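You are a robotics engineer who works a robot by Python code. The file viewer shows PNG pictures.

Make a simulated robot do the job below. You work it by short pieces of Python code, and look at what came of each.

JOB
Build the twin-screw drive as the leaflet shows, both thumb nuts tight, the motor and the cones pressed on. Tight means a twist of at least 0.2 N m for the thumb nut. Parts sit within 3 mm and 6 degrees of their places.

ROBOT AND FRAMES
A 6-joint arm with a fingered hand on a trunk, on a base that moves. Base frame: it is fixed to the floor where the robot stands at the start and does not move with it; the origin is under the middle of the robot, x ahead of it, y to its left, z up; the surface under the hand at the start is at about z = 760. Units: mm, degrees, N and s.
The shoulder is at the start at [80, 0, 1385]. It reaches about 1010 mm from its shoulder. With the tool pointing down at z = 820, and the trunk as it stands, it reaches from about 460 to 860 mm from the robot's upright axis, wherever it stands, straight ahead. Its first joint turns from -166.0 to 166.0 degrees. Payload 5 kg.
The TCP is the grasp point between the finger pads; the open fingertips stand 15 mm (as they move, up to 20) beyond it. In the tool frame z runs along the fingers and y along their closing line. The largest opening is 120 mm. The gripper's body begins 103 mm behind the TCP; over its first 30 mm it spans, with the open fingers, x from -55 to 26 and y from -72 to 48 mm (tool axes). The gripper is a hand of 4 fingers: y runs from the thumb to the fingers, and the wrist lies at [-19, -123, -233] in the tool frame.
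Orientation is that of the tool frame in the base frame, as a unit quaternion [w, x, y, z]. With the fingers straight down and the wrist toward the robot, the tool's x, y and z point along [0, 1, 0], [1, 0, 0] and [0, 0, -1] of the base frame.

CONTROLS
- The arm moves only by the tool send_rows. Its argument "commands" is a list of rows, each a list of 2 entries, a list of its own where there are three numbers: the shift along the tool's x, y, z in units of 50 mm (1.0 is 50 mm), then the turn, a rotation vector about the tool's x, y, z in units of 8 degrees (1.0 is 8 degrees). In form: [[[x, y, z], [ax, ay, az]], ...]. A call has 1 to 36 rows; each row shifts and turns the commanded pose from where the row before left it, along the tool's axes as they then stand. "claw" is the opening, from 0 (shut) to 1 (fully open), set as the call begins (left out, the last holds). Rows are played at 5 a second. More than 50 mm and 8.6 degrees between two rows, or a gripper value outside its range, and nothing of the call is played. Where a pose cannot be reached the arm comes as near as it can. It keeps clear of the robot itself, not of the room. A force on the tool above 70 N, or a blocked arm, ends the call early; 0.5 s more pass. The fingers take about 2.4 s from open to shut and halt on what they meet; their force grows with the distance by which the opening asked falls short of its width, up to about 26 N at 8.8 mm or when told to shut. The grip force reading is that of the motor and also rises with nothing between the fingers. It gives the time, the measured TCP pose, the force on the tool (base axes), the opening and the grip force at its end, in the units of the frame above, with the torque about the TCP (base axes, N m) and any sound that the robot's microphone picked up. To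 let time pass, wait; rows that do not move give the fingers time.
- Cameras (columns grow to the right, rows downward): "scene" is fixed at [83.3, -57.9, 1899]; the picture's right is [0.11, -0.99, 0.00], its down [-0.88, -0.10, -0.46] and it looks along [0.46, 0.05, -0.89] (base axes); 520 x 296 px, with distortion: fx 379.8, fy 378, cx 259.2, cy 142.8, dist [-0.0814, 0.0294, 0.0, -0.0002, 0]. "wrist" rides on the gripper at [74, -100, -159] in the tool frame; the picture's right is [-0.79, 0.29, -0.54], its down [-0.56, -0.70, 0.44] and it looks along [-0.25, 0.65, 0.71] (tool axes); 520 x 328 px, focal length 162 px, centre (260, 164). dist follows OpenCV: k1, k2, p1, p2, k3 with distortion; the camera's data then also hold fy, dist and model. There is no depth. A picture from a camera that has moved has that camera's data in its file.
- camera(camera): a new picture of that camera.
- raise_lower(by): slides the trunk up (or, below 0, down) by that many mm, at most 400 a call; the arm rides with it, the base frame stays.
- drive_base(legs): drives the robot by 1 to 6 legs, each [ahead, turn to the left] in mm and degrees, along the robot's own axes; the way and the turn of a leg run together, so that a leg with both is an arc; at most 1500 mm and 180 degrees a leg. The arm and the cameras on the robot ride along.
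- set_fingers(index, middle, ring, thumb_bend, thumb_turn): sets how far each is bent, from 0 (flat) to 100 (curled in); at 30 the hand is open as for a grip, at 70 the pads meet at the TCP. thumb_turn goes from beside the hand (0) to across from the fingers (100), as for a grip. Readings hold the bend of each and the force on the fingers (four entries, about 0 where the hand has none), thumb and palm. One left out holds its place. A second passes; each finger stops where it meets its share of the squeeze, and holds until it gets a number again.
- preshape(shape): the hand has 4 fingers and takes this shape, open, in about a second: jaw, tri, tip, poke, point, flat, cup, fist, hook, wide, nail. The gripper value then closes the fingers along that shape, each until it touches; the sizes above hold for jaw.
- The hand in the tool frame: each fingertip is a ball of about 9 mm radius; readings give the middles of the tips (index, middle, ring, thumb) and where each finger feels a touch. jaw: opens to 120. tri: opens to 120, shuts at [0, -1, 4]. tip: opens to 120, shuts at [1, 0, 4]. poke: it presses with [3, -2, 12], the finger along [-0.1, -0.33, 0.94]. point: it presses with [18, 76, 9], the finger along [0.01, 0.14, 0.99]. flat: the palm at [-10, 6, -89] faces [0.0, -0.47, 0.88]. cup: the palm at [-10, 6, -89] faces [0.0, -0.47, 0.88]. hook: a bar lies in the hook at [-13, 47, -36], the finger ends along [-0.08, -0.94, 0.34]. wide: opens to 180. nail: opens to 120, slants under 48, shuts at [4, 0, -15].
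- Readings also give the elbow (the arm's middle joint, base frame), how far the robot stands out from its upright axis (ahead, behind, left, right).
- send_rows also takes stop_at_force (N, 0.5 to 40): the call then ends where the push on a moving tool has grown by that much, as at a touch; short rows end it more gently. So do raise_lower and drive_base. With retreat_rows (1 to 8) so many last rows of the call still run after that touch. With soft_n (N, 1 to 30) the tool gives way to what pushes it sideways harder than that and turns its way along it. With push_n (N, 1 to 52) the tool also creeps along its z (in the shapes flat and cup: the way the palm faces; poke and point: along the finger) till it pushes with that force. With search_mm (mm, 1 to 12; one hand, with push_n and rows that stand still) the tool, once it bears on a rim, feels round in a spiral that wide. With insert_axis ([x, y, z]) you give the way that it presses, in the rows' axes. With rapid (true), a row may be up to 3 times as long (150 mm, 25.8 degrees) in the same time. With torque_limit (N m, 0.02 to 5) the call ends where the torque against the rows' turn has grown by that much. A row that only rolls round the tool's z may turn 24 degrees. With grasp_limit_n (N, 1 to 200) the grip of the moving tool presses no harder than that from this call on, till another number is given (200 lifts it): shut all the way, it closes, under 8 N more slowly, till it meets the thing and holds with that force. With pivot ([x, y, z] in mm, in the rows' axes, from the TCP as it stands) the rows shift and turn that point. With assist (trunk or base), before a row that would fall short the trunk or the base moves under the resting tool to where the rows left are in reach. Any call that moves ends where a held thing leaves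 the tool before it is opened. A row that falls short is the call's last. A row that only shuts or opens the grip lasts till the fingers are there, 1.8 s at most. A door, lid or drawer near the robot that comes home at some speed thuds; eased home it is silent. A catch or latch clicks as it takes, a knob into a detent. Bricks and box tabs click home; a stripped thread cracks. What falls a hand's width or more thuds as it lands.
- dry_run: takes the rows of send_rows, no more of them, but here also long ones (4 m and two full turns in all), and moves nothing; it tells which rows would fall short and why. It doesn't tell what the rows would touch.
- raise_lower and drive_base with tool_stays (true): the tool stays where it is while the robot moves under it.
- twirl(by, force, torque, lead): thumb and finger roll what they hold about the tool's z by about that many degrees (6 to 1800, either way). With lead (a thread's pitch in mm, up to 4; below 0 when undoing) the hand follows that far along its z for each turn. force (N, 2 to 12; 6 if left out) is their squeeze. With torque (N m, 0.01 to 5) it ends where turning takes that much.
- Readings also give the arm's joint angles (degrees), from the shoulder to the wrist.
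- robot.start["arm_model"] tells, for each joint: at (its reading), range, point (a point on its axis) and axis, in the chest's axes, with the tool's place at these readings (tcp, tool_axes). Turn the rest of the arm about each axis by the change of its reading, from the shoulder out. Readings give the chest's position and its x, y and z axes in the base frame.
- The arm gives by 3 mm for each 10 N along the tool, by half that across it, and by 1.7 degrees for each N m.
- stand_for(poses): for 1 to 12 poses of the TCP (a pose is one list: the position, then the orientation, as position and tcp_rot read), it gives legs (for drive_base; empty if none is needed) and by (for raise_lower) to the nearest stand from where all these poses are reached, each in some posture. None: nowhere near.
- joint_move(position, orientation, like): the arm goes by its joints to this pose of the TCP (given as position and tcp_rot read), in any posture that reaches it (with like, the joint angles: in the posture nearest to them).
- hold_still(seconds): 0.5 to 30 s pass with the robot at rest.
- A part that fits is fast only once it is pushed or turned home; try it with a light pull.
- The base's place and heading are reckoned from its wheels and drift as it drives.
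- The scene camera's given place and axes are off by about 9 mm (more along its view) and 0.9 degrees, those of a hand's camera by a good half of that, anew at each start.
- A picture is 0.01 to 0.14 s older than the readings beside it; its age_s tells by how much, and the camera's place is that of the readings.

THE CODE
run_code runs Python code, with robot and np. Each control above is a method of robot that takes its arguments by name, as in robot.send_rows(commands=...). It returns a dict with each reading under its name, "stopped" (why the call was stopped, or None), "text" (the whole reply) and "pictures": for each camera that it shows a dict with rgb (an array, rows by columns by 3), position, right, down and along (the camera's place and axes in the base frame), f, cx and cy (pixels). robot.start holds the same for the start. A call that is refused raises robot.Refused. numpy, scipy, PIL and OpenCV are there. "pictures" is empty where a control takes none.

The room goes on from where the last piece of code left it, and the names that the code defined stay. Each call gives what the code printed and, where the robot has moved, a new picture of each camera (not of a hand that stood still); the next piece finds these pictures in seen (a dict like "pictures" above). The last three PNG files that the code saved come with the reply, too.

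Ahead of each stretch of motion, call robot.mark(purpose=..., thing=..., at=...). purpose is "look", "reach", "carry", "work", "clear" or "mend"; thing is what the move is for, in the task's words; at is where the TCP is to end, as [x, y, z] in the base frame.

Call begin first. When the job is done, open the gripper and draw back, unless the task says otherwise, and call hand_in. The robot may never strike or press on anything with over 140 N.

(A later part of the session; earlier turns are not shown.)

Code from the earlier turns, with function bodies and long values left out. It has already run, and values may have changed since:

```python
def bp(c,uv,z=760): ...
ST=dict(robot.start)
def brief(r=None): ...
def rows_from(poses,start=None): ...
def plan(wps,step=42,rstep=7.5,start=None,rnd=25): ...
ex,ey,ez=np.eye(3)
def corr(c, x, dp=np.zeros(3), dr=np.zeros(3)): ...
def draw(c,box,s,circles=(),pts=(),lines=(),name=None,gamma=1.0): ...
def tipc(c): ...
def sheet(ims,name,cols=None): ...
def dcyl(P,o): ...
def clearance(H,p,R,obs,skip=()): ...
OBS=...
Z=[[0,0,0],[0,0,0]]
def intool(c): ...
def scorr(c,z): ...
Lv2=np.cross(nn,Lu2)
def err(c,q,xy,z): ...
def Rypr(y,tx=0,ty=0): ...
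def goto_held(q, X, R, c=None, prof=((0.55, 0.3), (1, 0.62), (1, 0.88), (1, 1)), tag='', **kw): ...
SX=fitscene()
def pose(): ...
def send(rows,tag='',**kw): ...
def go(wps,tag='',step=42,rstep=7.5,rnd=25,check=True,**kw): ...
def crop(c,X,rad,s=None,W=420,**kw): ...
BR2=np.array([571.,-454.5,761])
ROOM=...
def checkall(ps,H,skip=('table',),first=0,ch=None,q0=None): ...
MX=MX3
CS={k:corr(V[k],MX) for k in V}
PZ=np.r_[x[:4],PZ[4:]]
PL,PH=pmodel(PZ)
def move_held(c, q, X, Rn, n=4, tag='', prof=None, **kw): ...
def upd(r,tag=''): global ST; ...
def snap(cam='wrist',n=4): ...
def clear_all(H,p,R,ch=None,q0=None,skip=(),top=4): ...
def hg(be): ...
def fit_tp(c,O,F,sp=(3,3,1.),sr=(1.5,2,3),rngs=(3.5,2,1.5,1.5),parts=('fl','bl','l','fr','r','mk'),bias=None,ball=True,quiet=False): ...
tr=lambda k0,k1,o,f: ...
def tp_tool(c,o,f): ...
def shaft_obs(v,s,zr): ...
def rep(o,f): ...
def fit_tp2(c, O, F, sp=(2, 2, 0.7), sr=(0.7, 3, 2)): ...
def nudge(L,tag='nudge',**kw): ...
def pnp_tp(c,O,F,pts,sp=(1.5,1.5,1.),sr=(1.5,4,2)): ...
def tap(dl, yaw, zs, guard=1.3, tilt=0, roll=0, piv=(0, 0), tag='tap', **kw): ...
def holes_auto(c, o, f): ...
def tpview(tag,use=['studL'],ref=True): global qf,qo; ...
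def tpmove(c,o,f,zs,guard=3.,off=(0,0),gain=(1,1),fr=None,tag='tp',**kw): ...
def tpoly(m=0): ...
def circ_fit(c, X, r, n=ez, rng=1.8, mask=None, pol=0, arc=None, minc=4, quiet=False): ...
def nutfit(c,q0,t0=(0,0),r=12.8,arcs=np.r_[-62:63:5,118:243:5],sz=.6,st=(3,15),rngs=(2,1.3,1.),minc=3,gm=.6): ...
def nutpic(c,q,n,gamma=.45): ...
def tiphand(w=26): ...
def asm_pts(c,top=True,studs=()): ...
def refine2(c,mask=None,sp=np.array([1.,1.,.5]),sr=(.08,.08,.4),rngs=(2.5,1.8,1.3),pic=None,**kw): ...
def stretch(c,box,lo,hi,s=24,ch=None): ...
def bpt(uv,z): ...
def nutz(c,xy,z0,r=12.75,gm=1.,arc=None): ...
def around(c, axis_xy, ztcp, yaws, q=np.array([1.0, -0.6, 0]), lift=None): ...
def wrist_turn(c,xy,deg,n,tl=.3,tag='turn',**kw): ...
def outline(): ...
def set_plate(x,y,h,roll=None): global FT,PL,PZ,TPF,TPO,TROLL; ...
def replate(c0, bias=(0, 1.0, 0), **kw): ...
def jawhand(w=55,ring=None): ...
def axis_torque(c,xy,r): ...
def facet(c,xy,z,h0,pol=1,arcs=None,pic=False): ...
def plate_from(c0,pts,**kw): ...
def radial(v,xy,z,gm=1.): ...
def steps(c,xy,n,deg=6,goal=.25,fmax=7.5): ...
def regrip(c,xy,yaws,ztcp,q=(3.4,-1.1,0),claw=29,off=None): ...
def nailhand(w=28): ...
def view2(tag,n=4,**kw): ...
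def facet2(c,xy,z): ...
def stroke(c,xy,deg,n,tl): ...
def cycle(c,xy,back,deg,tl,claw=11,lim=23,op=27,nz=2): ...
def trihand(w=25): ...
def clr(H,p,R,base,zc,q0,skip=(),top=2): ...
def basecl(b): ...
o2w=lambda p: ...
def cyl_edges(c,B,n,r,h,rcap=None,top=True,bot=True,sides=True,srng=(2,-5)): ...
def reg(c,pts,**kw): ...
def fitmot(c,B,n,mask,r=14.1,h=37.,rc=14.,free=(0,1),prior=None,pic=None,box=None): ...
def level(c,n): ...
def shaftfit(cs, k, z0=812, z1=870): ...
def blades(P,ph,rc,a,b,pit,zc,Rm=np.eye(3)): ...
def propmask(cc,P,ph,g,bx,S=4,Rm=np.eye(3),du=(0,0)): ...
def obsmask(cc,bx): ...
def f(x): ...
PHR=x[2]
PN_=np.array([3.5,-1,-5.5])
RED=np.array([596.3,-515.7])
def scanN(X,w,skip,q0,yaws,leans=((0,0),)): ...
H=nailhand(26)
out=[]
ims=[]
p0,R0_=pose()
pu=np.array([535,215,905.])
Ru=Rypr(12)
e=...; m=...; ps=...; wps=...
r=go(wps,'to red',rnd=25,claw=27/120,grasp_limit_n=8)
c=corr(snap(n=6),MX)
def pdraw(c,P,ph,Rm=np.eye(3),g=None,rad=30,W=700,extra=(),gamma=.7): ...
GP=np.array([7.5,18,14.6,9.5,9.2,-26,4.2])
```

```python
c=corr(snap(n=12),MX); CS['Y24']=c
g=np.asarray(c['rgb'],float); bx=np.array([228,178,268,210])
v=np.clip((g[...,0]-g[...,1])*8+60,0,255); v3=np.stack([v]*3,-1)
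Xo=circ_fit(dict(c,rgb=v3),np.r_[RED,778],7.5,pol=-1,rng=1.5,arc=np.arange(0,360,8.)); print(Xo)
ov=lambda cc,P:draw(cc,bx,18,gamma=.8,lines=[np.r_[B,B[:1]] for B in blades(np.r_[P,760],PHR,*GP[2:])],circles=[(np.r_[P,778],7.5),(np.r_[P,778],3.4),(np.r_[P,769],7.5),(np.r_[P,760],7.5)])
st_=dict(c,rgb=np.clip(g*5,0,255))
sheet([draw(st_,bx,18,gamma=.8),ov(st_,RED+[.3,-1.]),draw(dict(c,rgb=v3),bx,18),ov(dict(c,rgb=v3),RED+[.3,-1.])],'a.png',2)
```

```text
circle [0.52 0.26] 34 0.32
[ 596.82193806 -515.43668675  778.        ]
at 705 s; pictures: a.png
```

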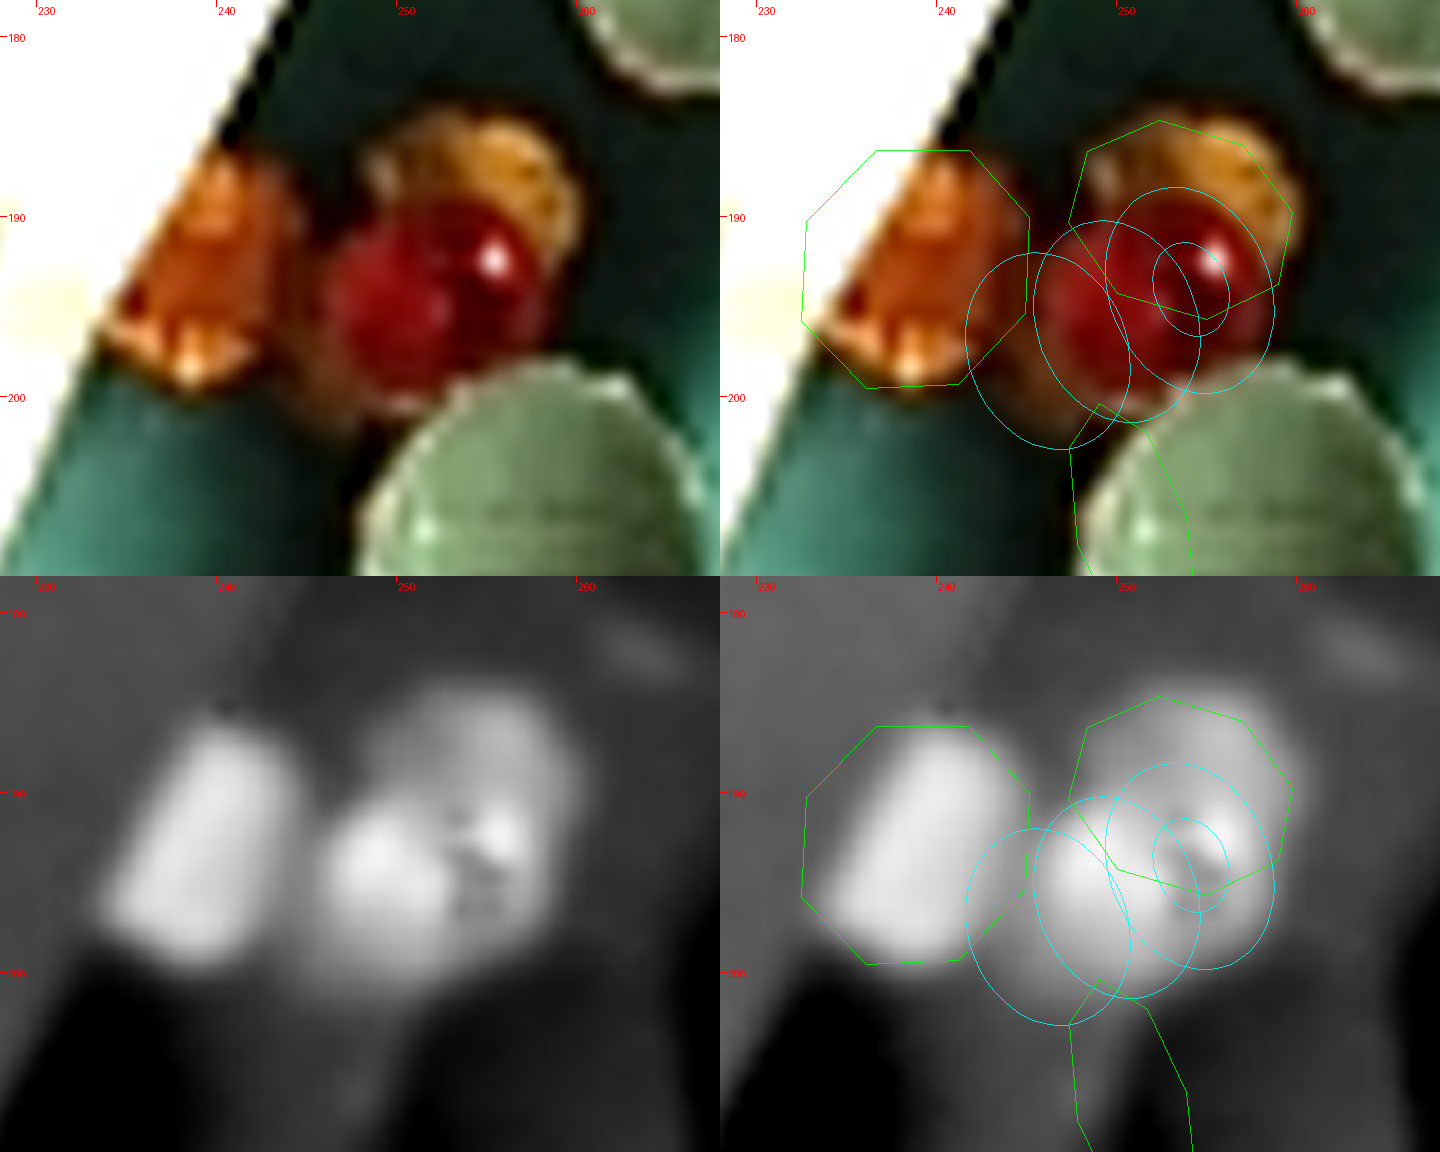

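```python
RED=np.array([596.6,-516.6]); PH_=np.array([3.6,-1.2,-13.])
print(err(c,PH_,RED,776.8))
r=goto_held(PH_,np.r_[RED,776.8],pose()[1],c,prof=((.7,.25),(1,.55),(1,.85),(1,1),(1,1)),tag='down',stop_at_force=2.5); print(r['fingertips'],r['finger forces'],r.get('touch'))
c=corr(snap(n=12),MX); CS['Y25']=c; print(err(c,PH_,RED,776.8),c['Rt'].T@(np.r_[RED,776.8]-c['tcp']))
bx=np.array([238,172,278,208]); st_=dict(c,rgb=np.clip(np.asarray(c['rgb'],float)*5,0,255))
sheet([draw(st_,bx,18,gamma=.8),ov(st_,RED)],'a.png',2)
```

```text
[  0.23176947  -1.88351891 -18.10384525]
t 705.9 p [ 594.95 -520.81  765.9 ] ypr [-49.8   0.   -5.9] F [-0.2, -0.3, -0.4] M [0.02, -0.01, -0.02] w 26.9 gf 0.1 stop None
[[4.3, 21.1, -14.4], [-12.6, -3.6, -55.0], [-33.6, -7.7, -65.0], [2.6, -23.6, -16.5]] [0.1, 0.0, 0.1, 0.0, 0.0, 0.0] None
[-0.88270701  0.47500049 -1.28852835] [  3.36523952  -2.13413174 -11.6808851 ]
at 706 s; pictures: scene, wrist, a.png
```

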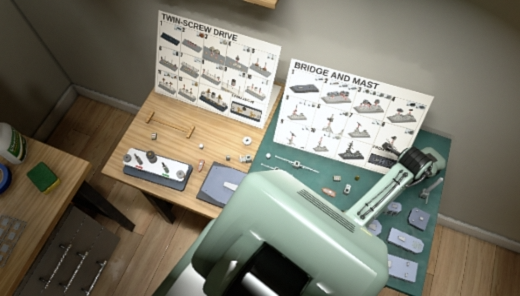

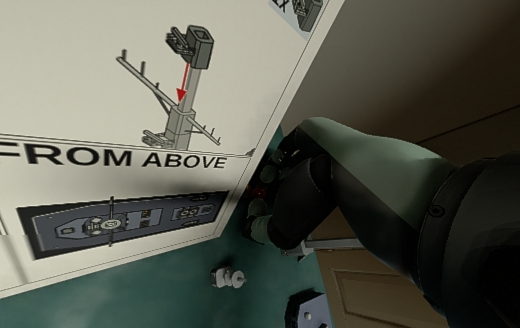

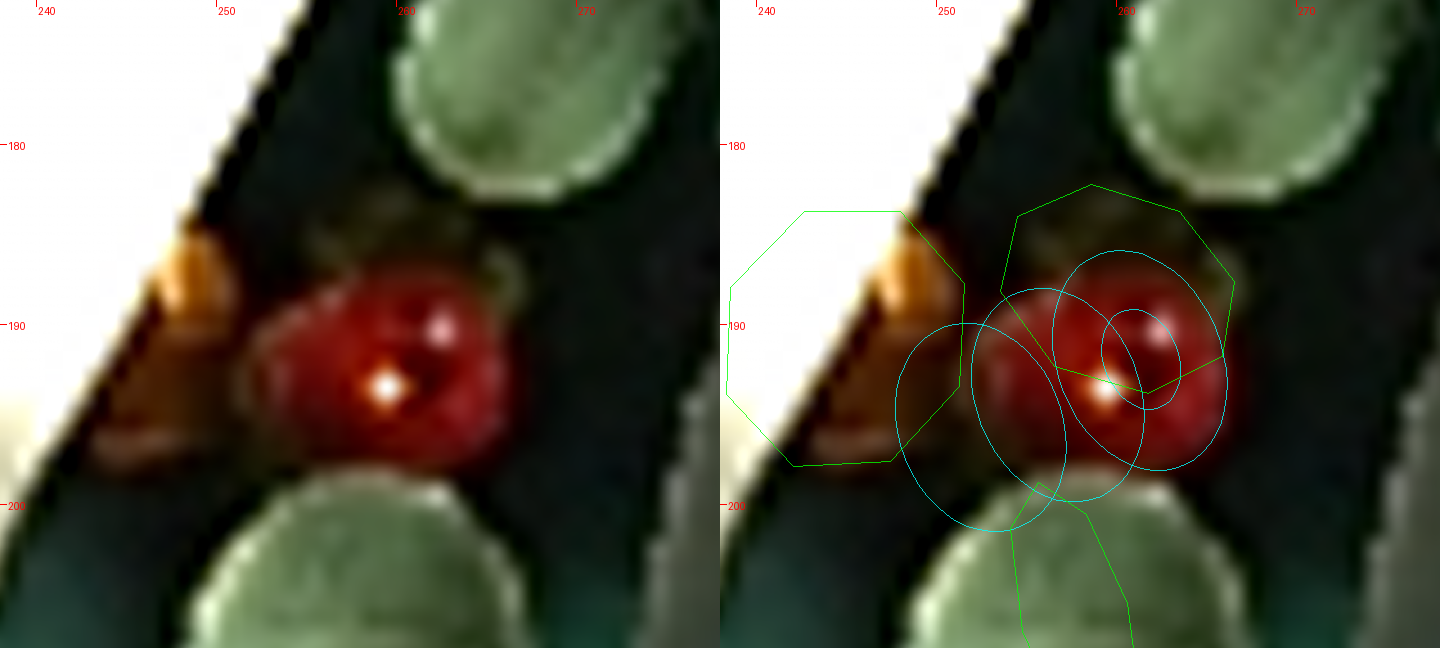

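```python
r=send([[[-.2/50,-.8/50,1.5/50],[0,0,0]],Z,Z,Z,Z],'grip red',claw=6/120,grasp_limit_n=8); print(r['fingertips'],r['finger forces'],r.get('touch'))
c=corr(snap(n=12),MX); CS['Y26']=c; print(c['Rt'].T@(np.r_[RED,776.8]-c['tcp']))
st_=dict(c,rgb=np.clip(np.asarray(c['rgb'],float)*5,0,255))
sheet([draw(st_,bx,18,gamma=.8),ov(st_,RED)],'a.png',2)
```

```text
t 707.4 p [ 593.84 -521.09  766.5 ] ypr [-49.8  -0.   -5.8] F [0.4, 1.0, 0.5] M [0.01, -0.01, -0.02] w 8.8 gf 8.2 stop None
[[4.6, 11.2, -14.6], [-11.2, -4.7, -58.1], [-33.5, -8.3, -68.6], [3.1, -15.2, -17.3]] [4.9, 0.0, 0.0, 0.1, 4.8, 0.1] [[4.5, 4.9, -10.6], None, None, [4.1, -7.6, -13.0]]
[  3.50951515  -1.84302554 -11.53481193]
at 707 s; pictures: scene, wrist, a.png
```

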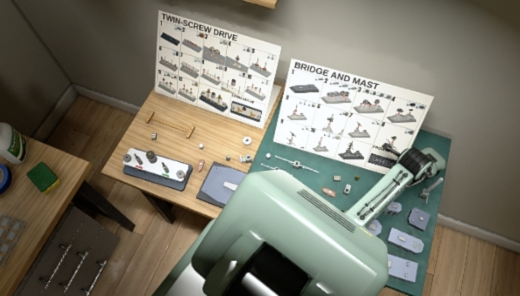

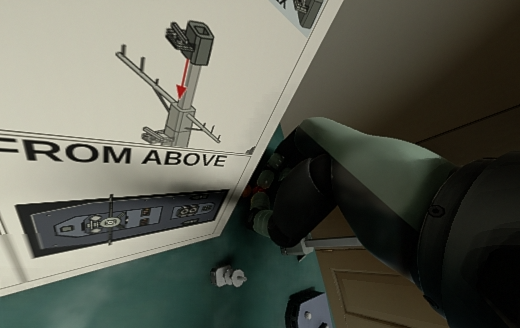

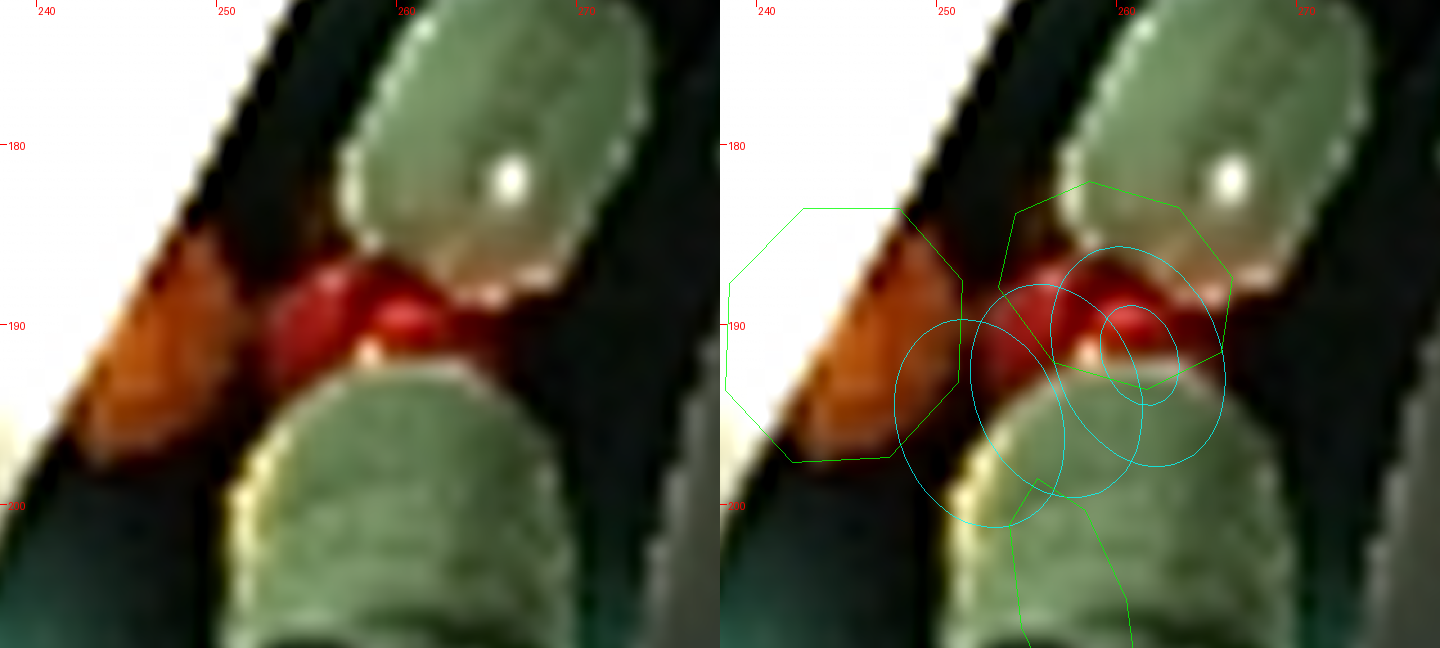

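```python
QR=c['Rt'].T@(np.r_[RED,760]-c['tcp']); NR=c['Rt'].T@ez; RmR=c['Rt'].T.copy(); print(QR,NR)
robot.mark(purpose='carry',thing='red propeller',at=[*np.round(PL['shL']).tolist(),852])
p0,R0_=pose()
r=send(rows_from([(p0+[0,0,z],R0_) for z in (5,13,24,35)]),'lift red'); print(r['fingertips'],r['finger forces'],r.get('touch'))
c=corr(snap(n=12),MX); CS['Y27']=c
def tdraw(cc,Q,ph,Rm,gain=1,bx=(234,170,280,214),s=16,over=True,g=None):
    g=GP if g is None else g; o=dict(intool(cc),rgb=np.clip(np.asarray(cc['rgb'],float)*gain,0,255)); n=Rm[:,2]
    if not over: return draw(o,bx,s,gamma=.8)
    return draw(o,bx,s,gamma=.8,lines=[np.r_[B,B[:1]] for B in blades(Q,ph,*g[2:],Rm)],circles=[(Q+g[1]*n,g[0],n),(Q+g[1]*n,3.4,n),(Q+9*n,g[0],n),(Q,g[0],n)])
sheet([tdraw(c,QR,PHR,RmR,4,over=False),tdraw(c,QR,PHR,RmR,4)],'a.png')
```

```text
[ 5.21527995 -1.85706835  5.17728736] [-0.10153362  0.00083588 -0.99476781]
t 708.7 p [ 592.04 -521.15  799.1 ] ypr [-49.8  -0.1  -5.8] F [0.0, -0.3, -0.8] M [0.0, 0.01, 0.0] w 6.1 gf 1.7 stop None
[[4.5, 11.4, -13.8], [-11.2, -3.9, -63.2], [-33.2, -6.0, -72.1], [3.1, -15.2, -17.3]] [1.1, 0.1, 0.0, 0.1, 1.1, 0.0] [[3.7, 3.8, -10.5], None, None, [1.2, -8.1, -7.0]]
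at 709 s; pictures: scene, wrist, a.png
```

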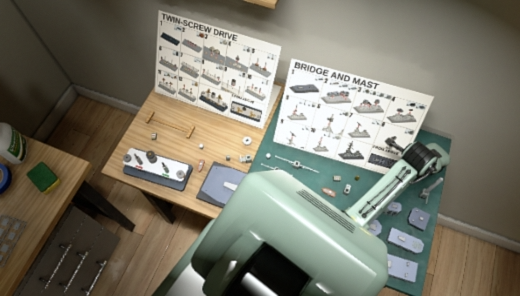

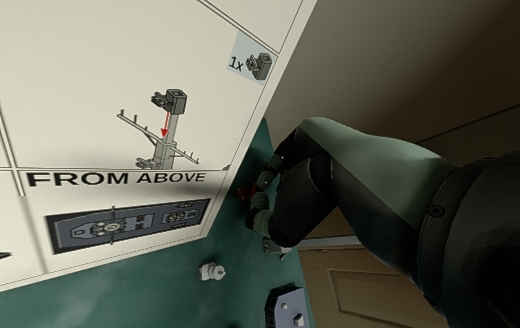

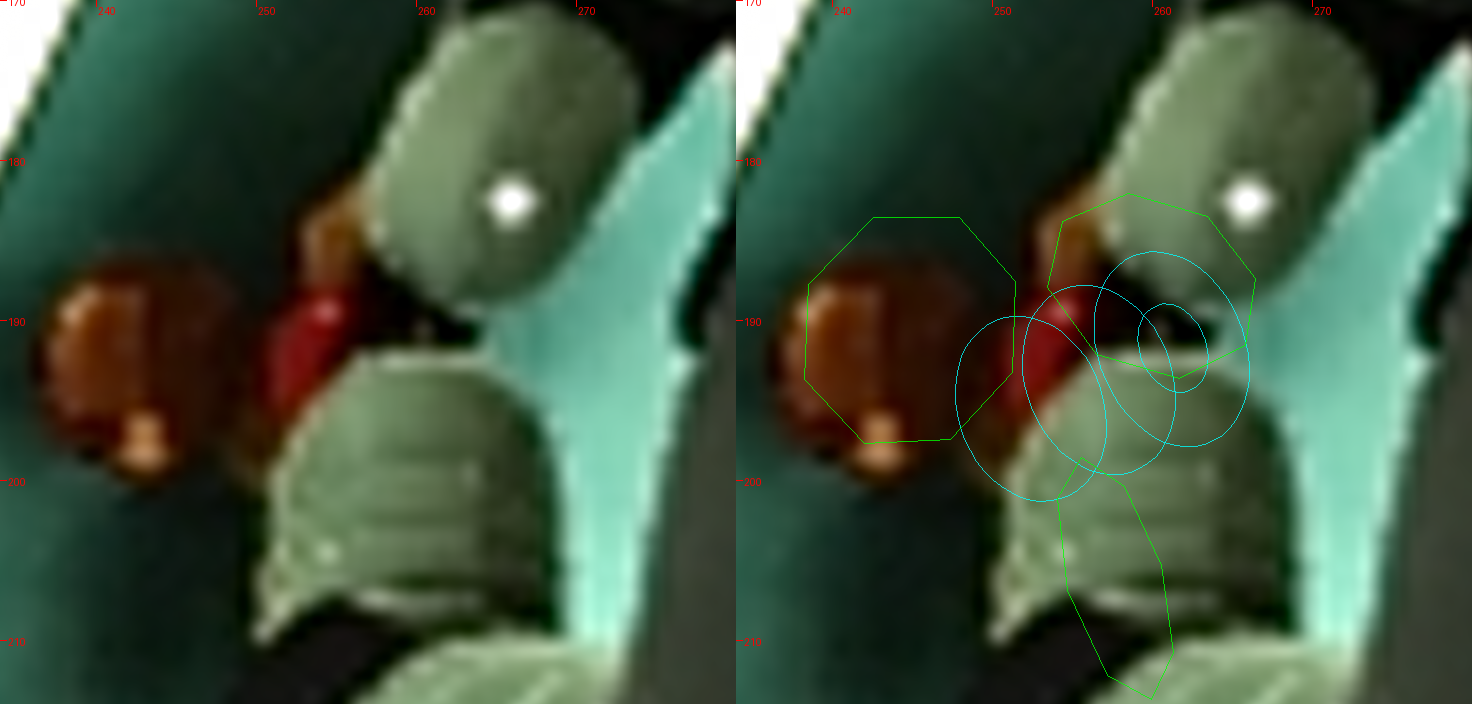

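```python
robot.mark(purpose='mend',thing='red propeller',at=[594,-521,763])
p1,R1_=pose()
r=send(rows_from([(p1+[1.5*z/32,0,-z],R1_) for z in (4,10,17,23,27,29.5,31.5)]),'set red back',stop_at_force=1.5); print(r['fingertips'],r['finger forces'],r.get('touch'))
c=corr(snap(n=12),MX); CS['Y28']=c
st_=dict(c,rgb=np.clip(np.asarray(c['rgb'],float)*5,0,255))
sheet([draw(st_,bx,18,gamma=.8),ov(st_,RED)],'a.png',2)
```

```text
t 709.6 p [ 593.73 -521.69  795.3 ] ypr [-49.8  -0.   -5.8] F [0.6, -0.5, 0.5] M [0.0, 0.0, -0.02] w 7.2 gf 0.0 stop stopped in row 2: the held thing left the tool; the commanded pose is now the measured one
[[5.0, 13.3, -13.9], [-11.7, -4.9, -56.2], [-33.4, -8.3, -65.7], [2.8, -14.1, -17.4]] [0.0, 0.0, 0.0, 0.0, 0.0, 0.0] None
at 710 s; pictures: scene, wrist, a.png
```

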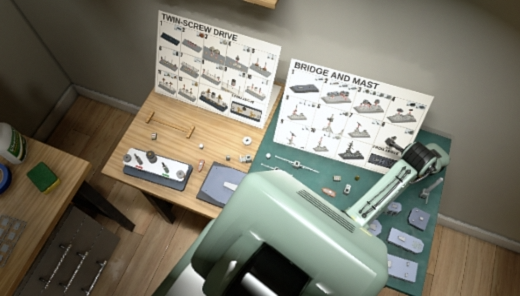

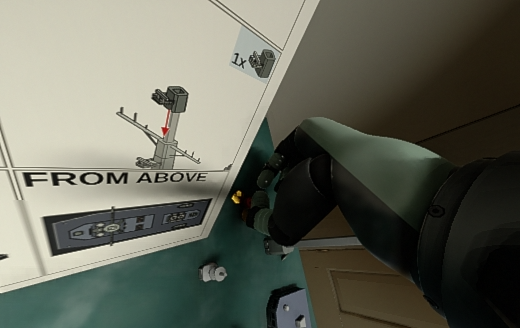

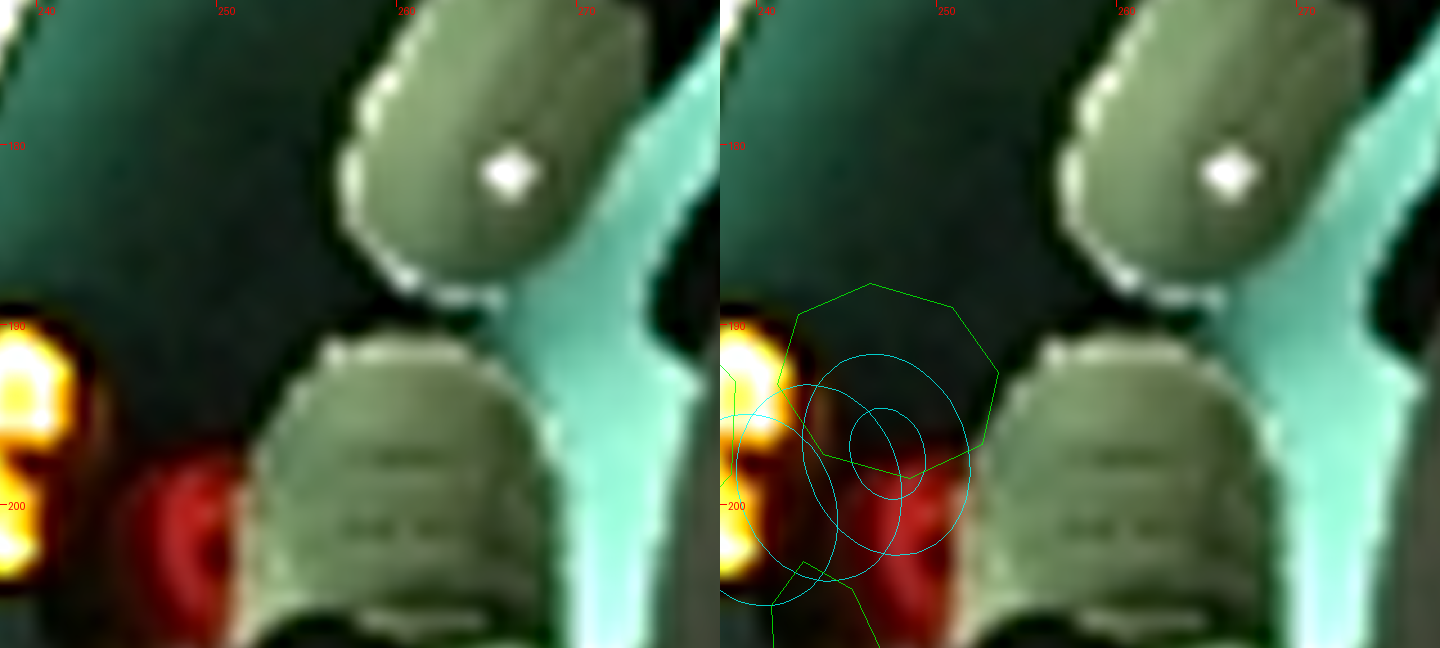

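```python
c=corr(snap(n=12),MX); CS['Y28']=c; s=scorr(snap('scene'),SX); CS['S_Y28']=s
bx=np.array([222,180,272,224]); st_=dict(c,rgb=np.clip(np.asarray(c['rgb'],float)*4,0,255))
P=bp(c,(251.3,203),778); print(P)
sheet([draw(st_,bx,16,gamma=.8),draw(st_,bx,16,gamma=.8,circles=[(P,7.5),(P,3.4),(P-[0,0,9],7.5),(P-[0,0,18],7.5)])],'a.png',2)
print(ST['text'][:300])
```

```text
[ 587.52947901 -519.25188452  778.        ]
time: 709.6
position: [605.2, -507.9, 795.3]
tcp_rot: [0.018, 0.934, 0.354, -0.047]
ft_force: [0.6, -0.5, 0.5]
moment: [0.0, 0.0, -0.02]
grip_width: 7.2
finger_force: 0.0
shape: nail
bend: [74.0, 93.0, 95.0, 48.0, 100.0]
finger forces: [0.0, 0.0, 0.0, 0.0, 0.0, 0.0]
fingertips: [[5.0, 13.3, -13.9],
at 710 s; pictures: a.png
```

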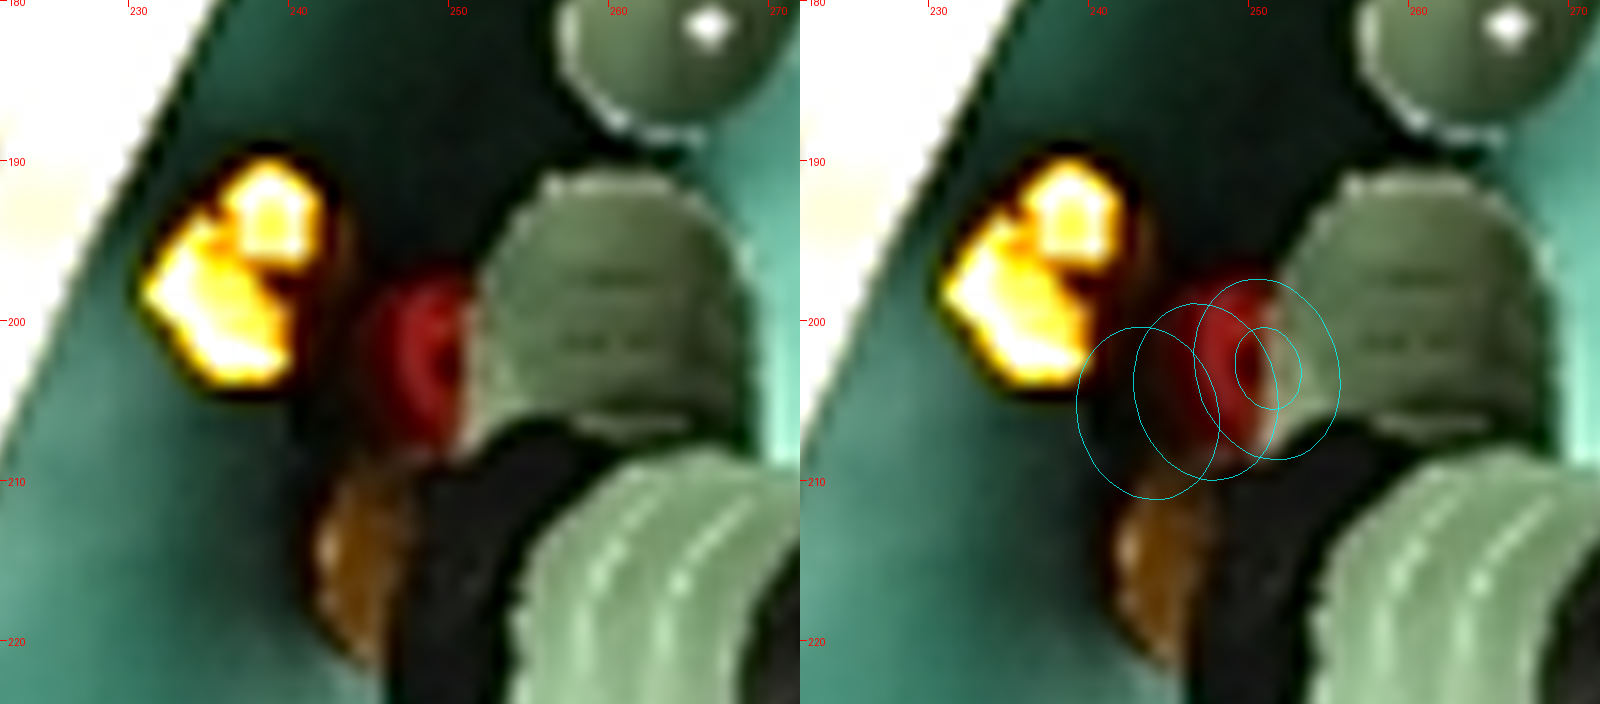

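```python
RED=np.array([588.0,-519.0])
B1=bp(c,(237.3,197),764.2); print(B1,np.degrees(np.arctan2(*(B1[:2]-RED)[::-1])),np.linalg.norm(B1[:2]-RED))
PHR=np.degrees(np.arctan2(*(B1[:2]-RED)[::-1]))
sheet([draw(st_,bx,16,gamma=.8),ov(st_,RED).resize((800,704))],'a.png',2)
H=nailhand(26); out=[]
for ty in (-12,-9,-6,-3):
    for yaw in range(-80,-35,4):
        R=Rypr(yaw,0,ty); p=np.r_[RED,767.5]-R@PN_; S=np.c_[H[:,:3]@R.T+p,H[:,3]]
        dl=ROOM['leaf2'](S[:,:3])-S[:,3]; dm=dcyl(S[:,:3],OBS['mast'])-S[:,3]
        oth=clearance(H,p,R,OBS,('red','table','mast'))[0]
        out.append((round(min(dl.min(),dm.min(),oth[0]),1),yaw,ty,round(dl.min()),round(dm.min()),oth))
for o in sorted(out,reverse=True)[:10]: print(o)
```

```text
[ 602.06063727 -511.25187853  764.2       ] 28.856984617708576 16.05412429220001
(np.float64(17.4), -56, -9, 17, 17, (18.6, 'ant'))
(np.float64(16.0), -40, -12, 16, 16, (19.1, 'ant'))
(np.float64(15.9), -52, -9, 19, 16, (18.2, 'ant'))
(np.float64(15.6), -44, -12, 16, 19, (18.3, 'ant'))
(np.float64(14.7), -48, -12, 15, 21, (17.8, 'ant'))
(np.float64(14.4), -60, -9, 14, 19, (19.5, 'ant'))
(np.float64(14.1), -48, -9, 20, 14, (18.4, 'ant'))
(np.float64(13.9), -52, -12, 14, 23, (18.0, 'ant'))
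(np.float64(13.7), -36, -12, 16, 14, (20.5, 'ant'))
(np.float64(12.6), -56, -12, 13, 24, (18.7, 'ant'))
at 710 s; pictures: a.png
```

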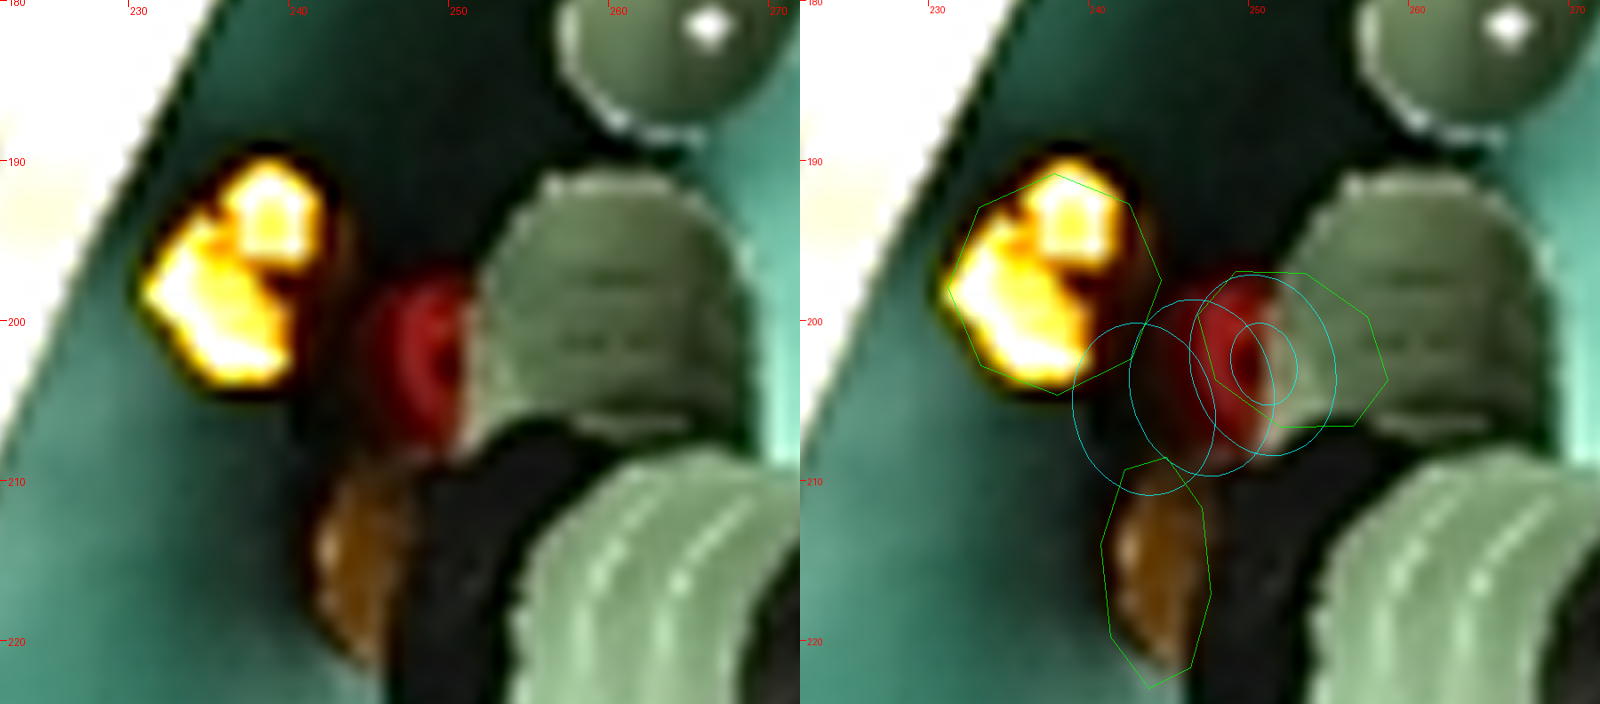

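```python
OBS['red']=(*RED,27,777); RR=Rypr(-54,0,-8); PB=np.array([3.7,-1.4,-16.])   # middle between the two ball centres
robot.mark(purpose='reach',thing='red propeller',at=[586,-523,762])
X=np.r_[RED,778.5]; print(err(c,PB,RED,778.5))
r=move_held(c,PB,X,RR,tag='down again',prof=[(.4,.08),(.8,.25),(1,.5),(1,.75),(1,.92),(1,1),(1,1)],claw=26/120,stop_at_force=2); print(r['fingertips'],r['finger forces'],r.get('touch'))
c=corr(snap(n=12),MX); CS['Y29']=c; print(err(c,PB,RED,777.3),c['Rt'].T@(np.r_[RED,777.3]-c['tcp']))
bx=np.array([238,172,278,208]); st_=dict(c,rgb=np.clip(np.asarray(c['rgb'],float)*5,0,255))
sheet([draw(st_,bx,18,gamma=.8),ov(st_,RED)],'a.png',2)
```

```text
[ -8.82986327  -2.62668546 -32.29275904]
t 711.5 p [ 583.3  -522.95  763.  ] ypr [-54.    0.1  -7.6] F [0.4, -0.4, -1.8] M [0.01, 0.0, 0.0] w 26.2 gf 0.1 stop None
[[4.0, 23.1, -14.5], [-11.0, -3.5, -55.7], [-33.4, -8.3, -65.7], [3.5, -23.4, -17.4]] [0.1, 0.0, 0.0, 0.0, 0.1, 0.0] None
[ 0.28046189 -0.34857376 -1.01354135] [  3.85737975  -0.94738463 -14.99750758]
at 712 s; pictures: scene, wrist, a.png
```

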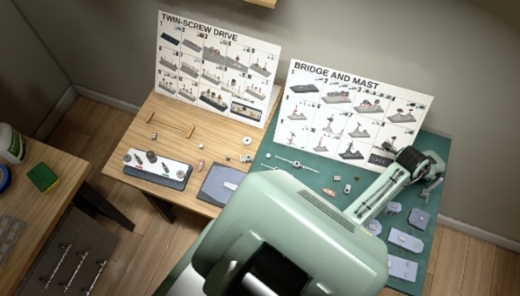

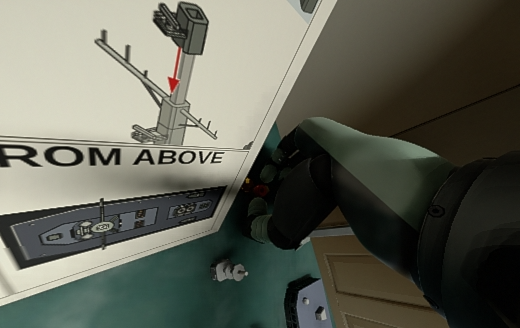

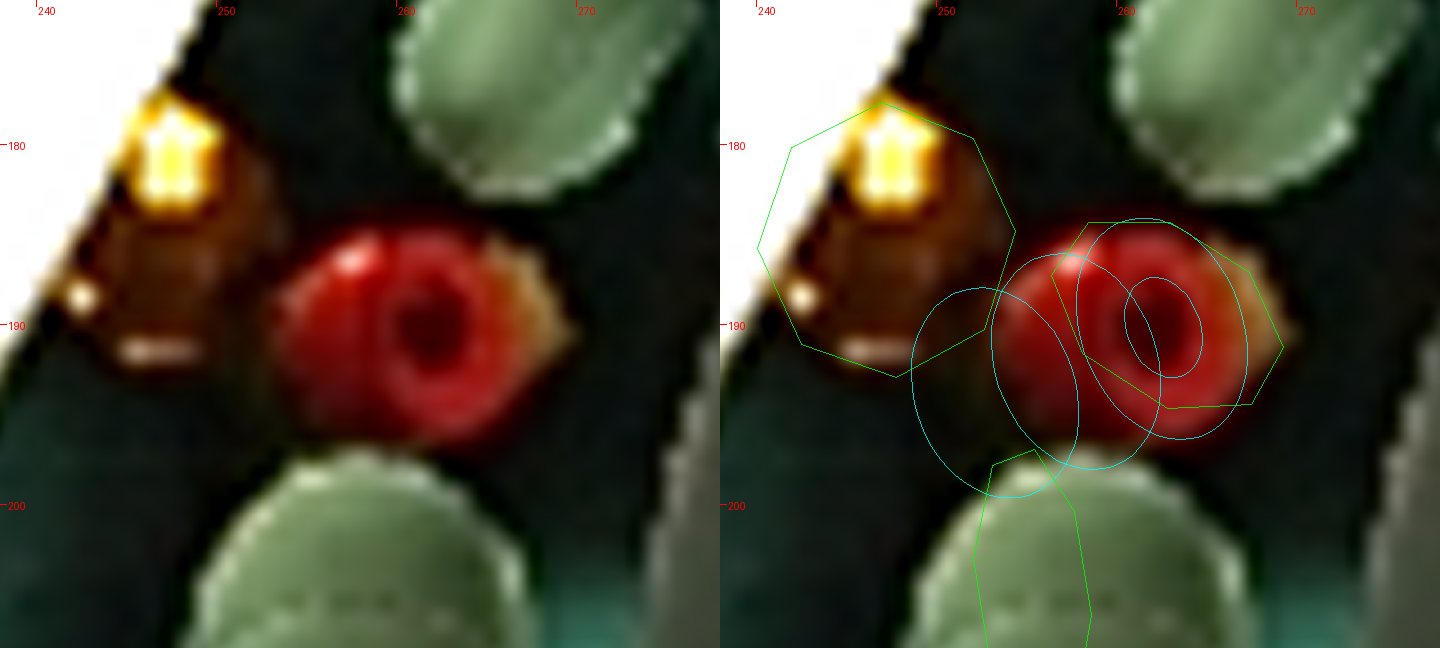

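```python
pm,Rm=pose(); dl=Rm@np.array([.5,.2,0]); dl[2]=0
r=send(rows_from([(pm+dl+[0,0,-z],Rm) for z in (1.2,2.2,3.1,4,4)]),'deeper',stop_at_force=1.5); print(r['fingertips'],r['finger forces'],r.get('touch'))
c=corr(snap(n=12),MX); CS['Y30']=c; print(c['Rt'].T@(np.r_[RED,777.3]-c['tcp']))
st_=dict(c,rgb=np.clip(np.asarray(c['rgb'],float)*5,0,255))
sheet([draw(st_,bx,18,gamma=.8),ov(st_,RED)],'a.png',2)
```

```text
t 712.7 p [ 586.29 -523.42  762.7 ] ypr [-54.    0.   -7.6] F [-0.3, 0.1, 1.1] M [0.0, 0.01, -0.02] w 26.3 gf 0.0 stop None
[[4.0, 23.1, -14.5], [-11.0, -3.5, -55.7], [-33.4, -8.3, -65.7], [3.5, -23.4, -17.4]] [0.3, 0.0, 0.1, 0.0, 0.7, 0.0] [[-1.7, 16.5, -5.6], None, None, [5.2, -15.5, -7.4]]
[  1.88874926  -1.80523381 -16.35023111]
at 713 s; pictures: scene, wrist, a.png
```

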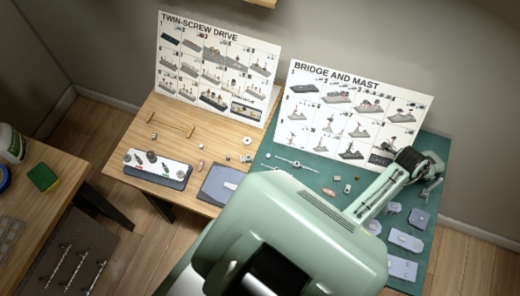

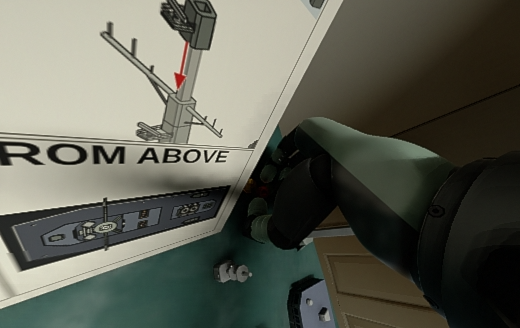

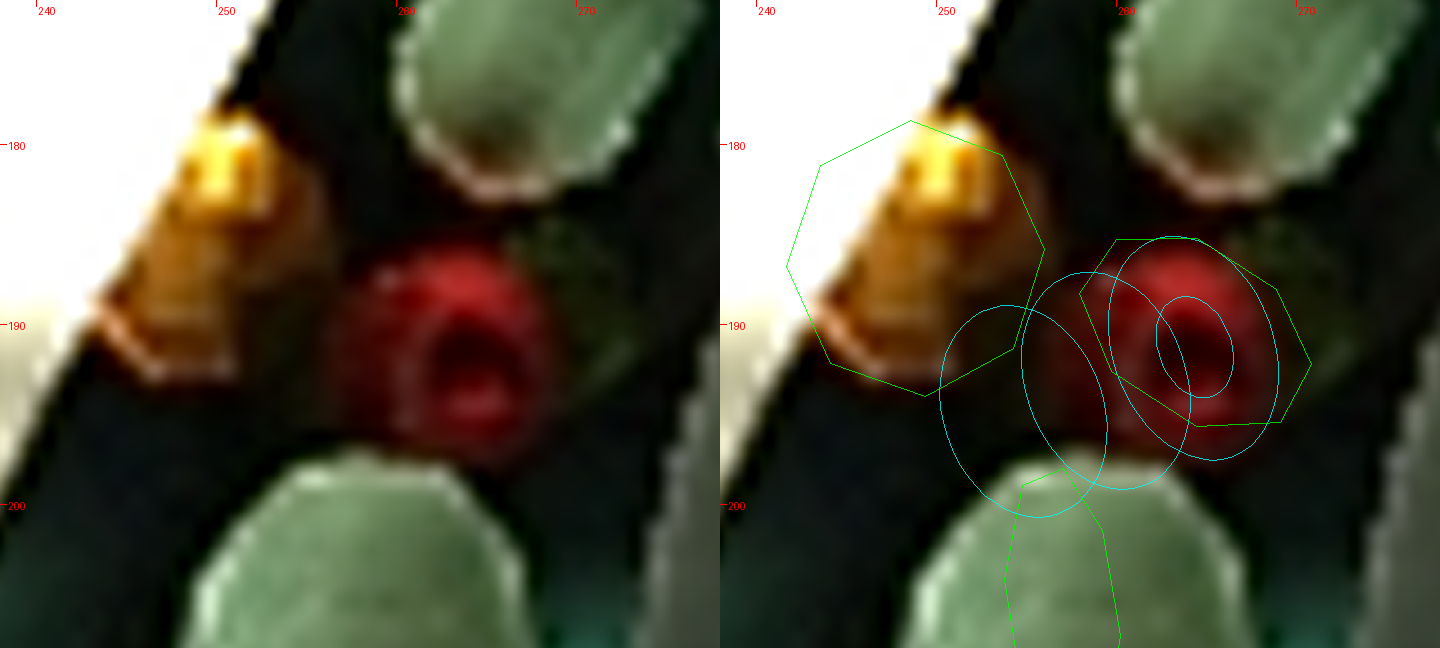

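```python
r=send([[[-.8/50,-.2/50,-.3/50],[0,0,0]],[[-.7/50,-.2/50,-.3/50],[0,0,0]],Z,Z,Z,Z],'grip red 2',claw=4/120,grasp_limit_n=8); print(r['fingertips'],r['finger forces'],r.get('touch'))
c=corr(snap(n=12),MX); CS['Y31']=c; print(c['Rt'].T@(np.r_[RED,777.3]-c['tcp']))
st_=dict(c,rgb=np.clip(np.asarray(c['rgb'],float)*5,0,255))
sheet([draw(st_,bx,18,gamma=.8),ov(st_,RED)],'a.png',2)
```

```text
t 714.4 p [ 584.06 -524.57  761.5 ] ypr [-54.    0.1  -7.6] F [0.0, 0.0, 1.0] M [0.0, 0.0, 0.0] w 10.4 gf 7.8 stop None
[[5.2, 12.3, -15.3], [-10.6, -3.8, -64.7], [-33.2, -7.9, -73.4], [2.3, -16.9, -18.4]] [5.5, 0.1, 0.0, 0.1, 7.0, 0.0] [[4.3, 4.5, -11.7], None, None, [3.7, -11.4, -15.6]]
[  4.63901112  -1.76278183 -16.71116182]
at 714 s; pictures: scene, wrist, a.png
```

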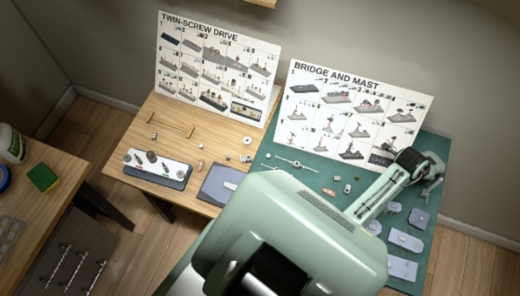

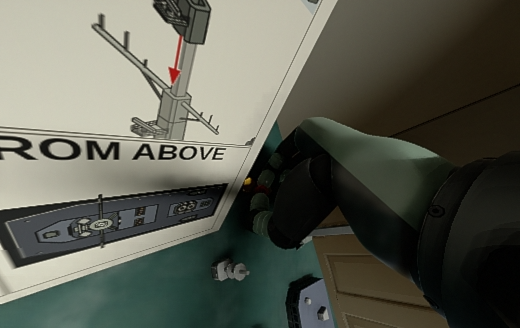

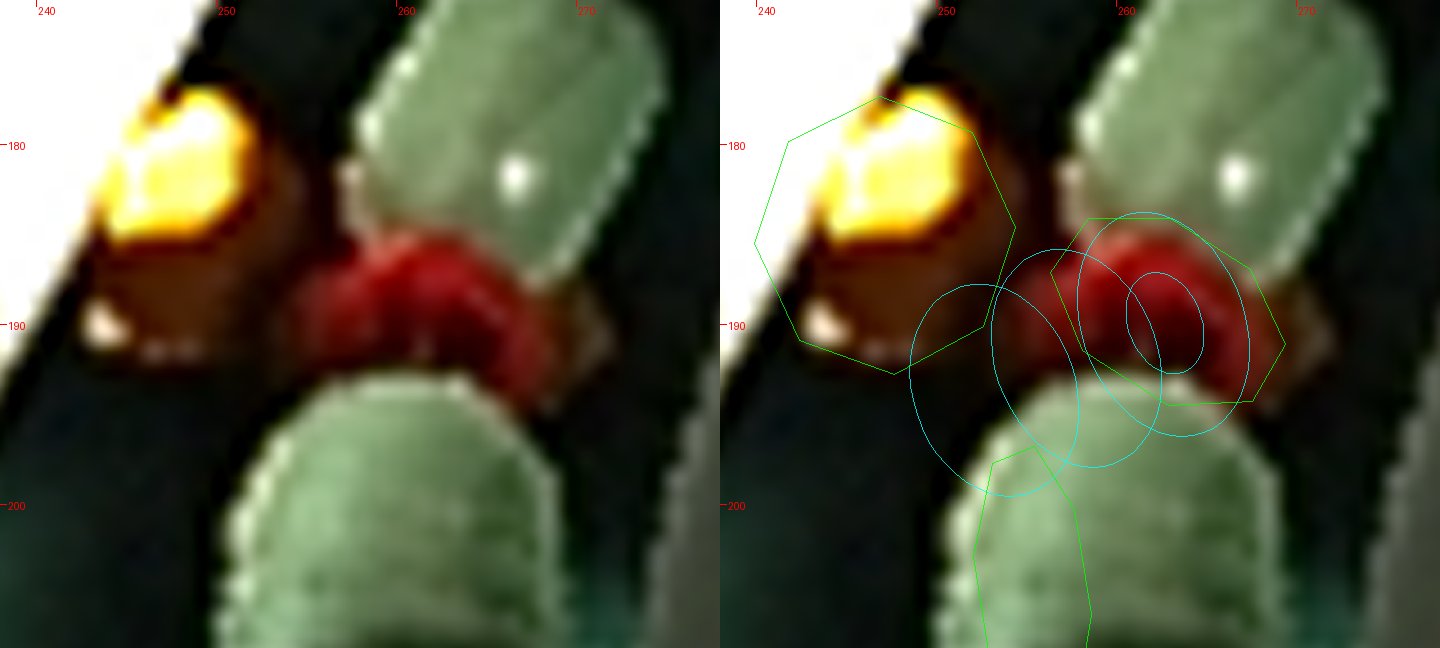

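```python
robot.mark(purpose='carry',thing='red propeller',at=[*np.round(PL['shL']).tolist(),848])
p0,R0_=pose()
r=send(rows_from([(p0+[0,0,z],R0_) for z in (2,5,8,10,10,10)]),'lift red 2'); print(r['fingertips'],r['finger forces'],r.get('touch'))
c=corr(snap(n=12),MX); CS['Y32']=c
c31=CS['Y31']; QR=c31['Rt'].T@(np.r_[RED,760]-c31['tcp']); RmR=c31['Rt'].T.copy()
sheet([tdraw(c,QR,PHR,RmR,5,over=False),tdraw(c,QR,PHR,RmR,5)],'a.png')
```

```text
t 715.8 p [ 583.99 -523.27  769.3 ] ypr [-54.    0.1  -7.6] F [0.0, 0.0, -1.0] M [0.03, 0.01, -0.02] w 8.6 gf 7.9 stop None
[[5.2, 12.3, -15.3], [-11.4, -2.3, -70.4], [-32.9, -4.6, -78.3], [2.4, -17.0, -16.7]] [6.1, 0.0, 0.0, 0.1, 7.0, 0.0] [[3.2, 5.4, -13.3], None, None, [3.5, -10.0, -15.1]]
at 716 s; pictures: scene, wrist, a.png
```

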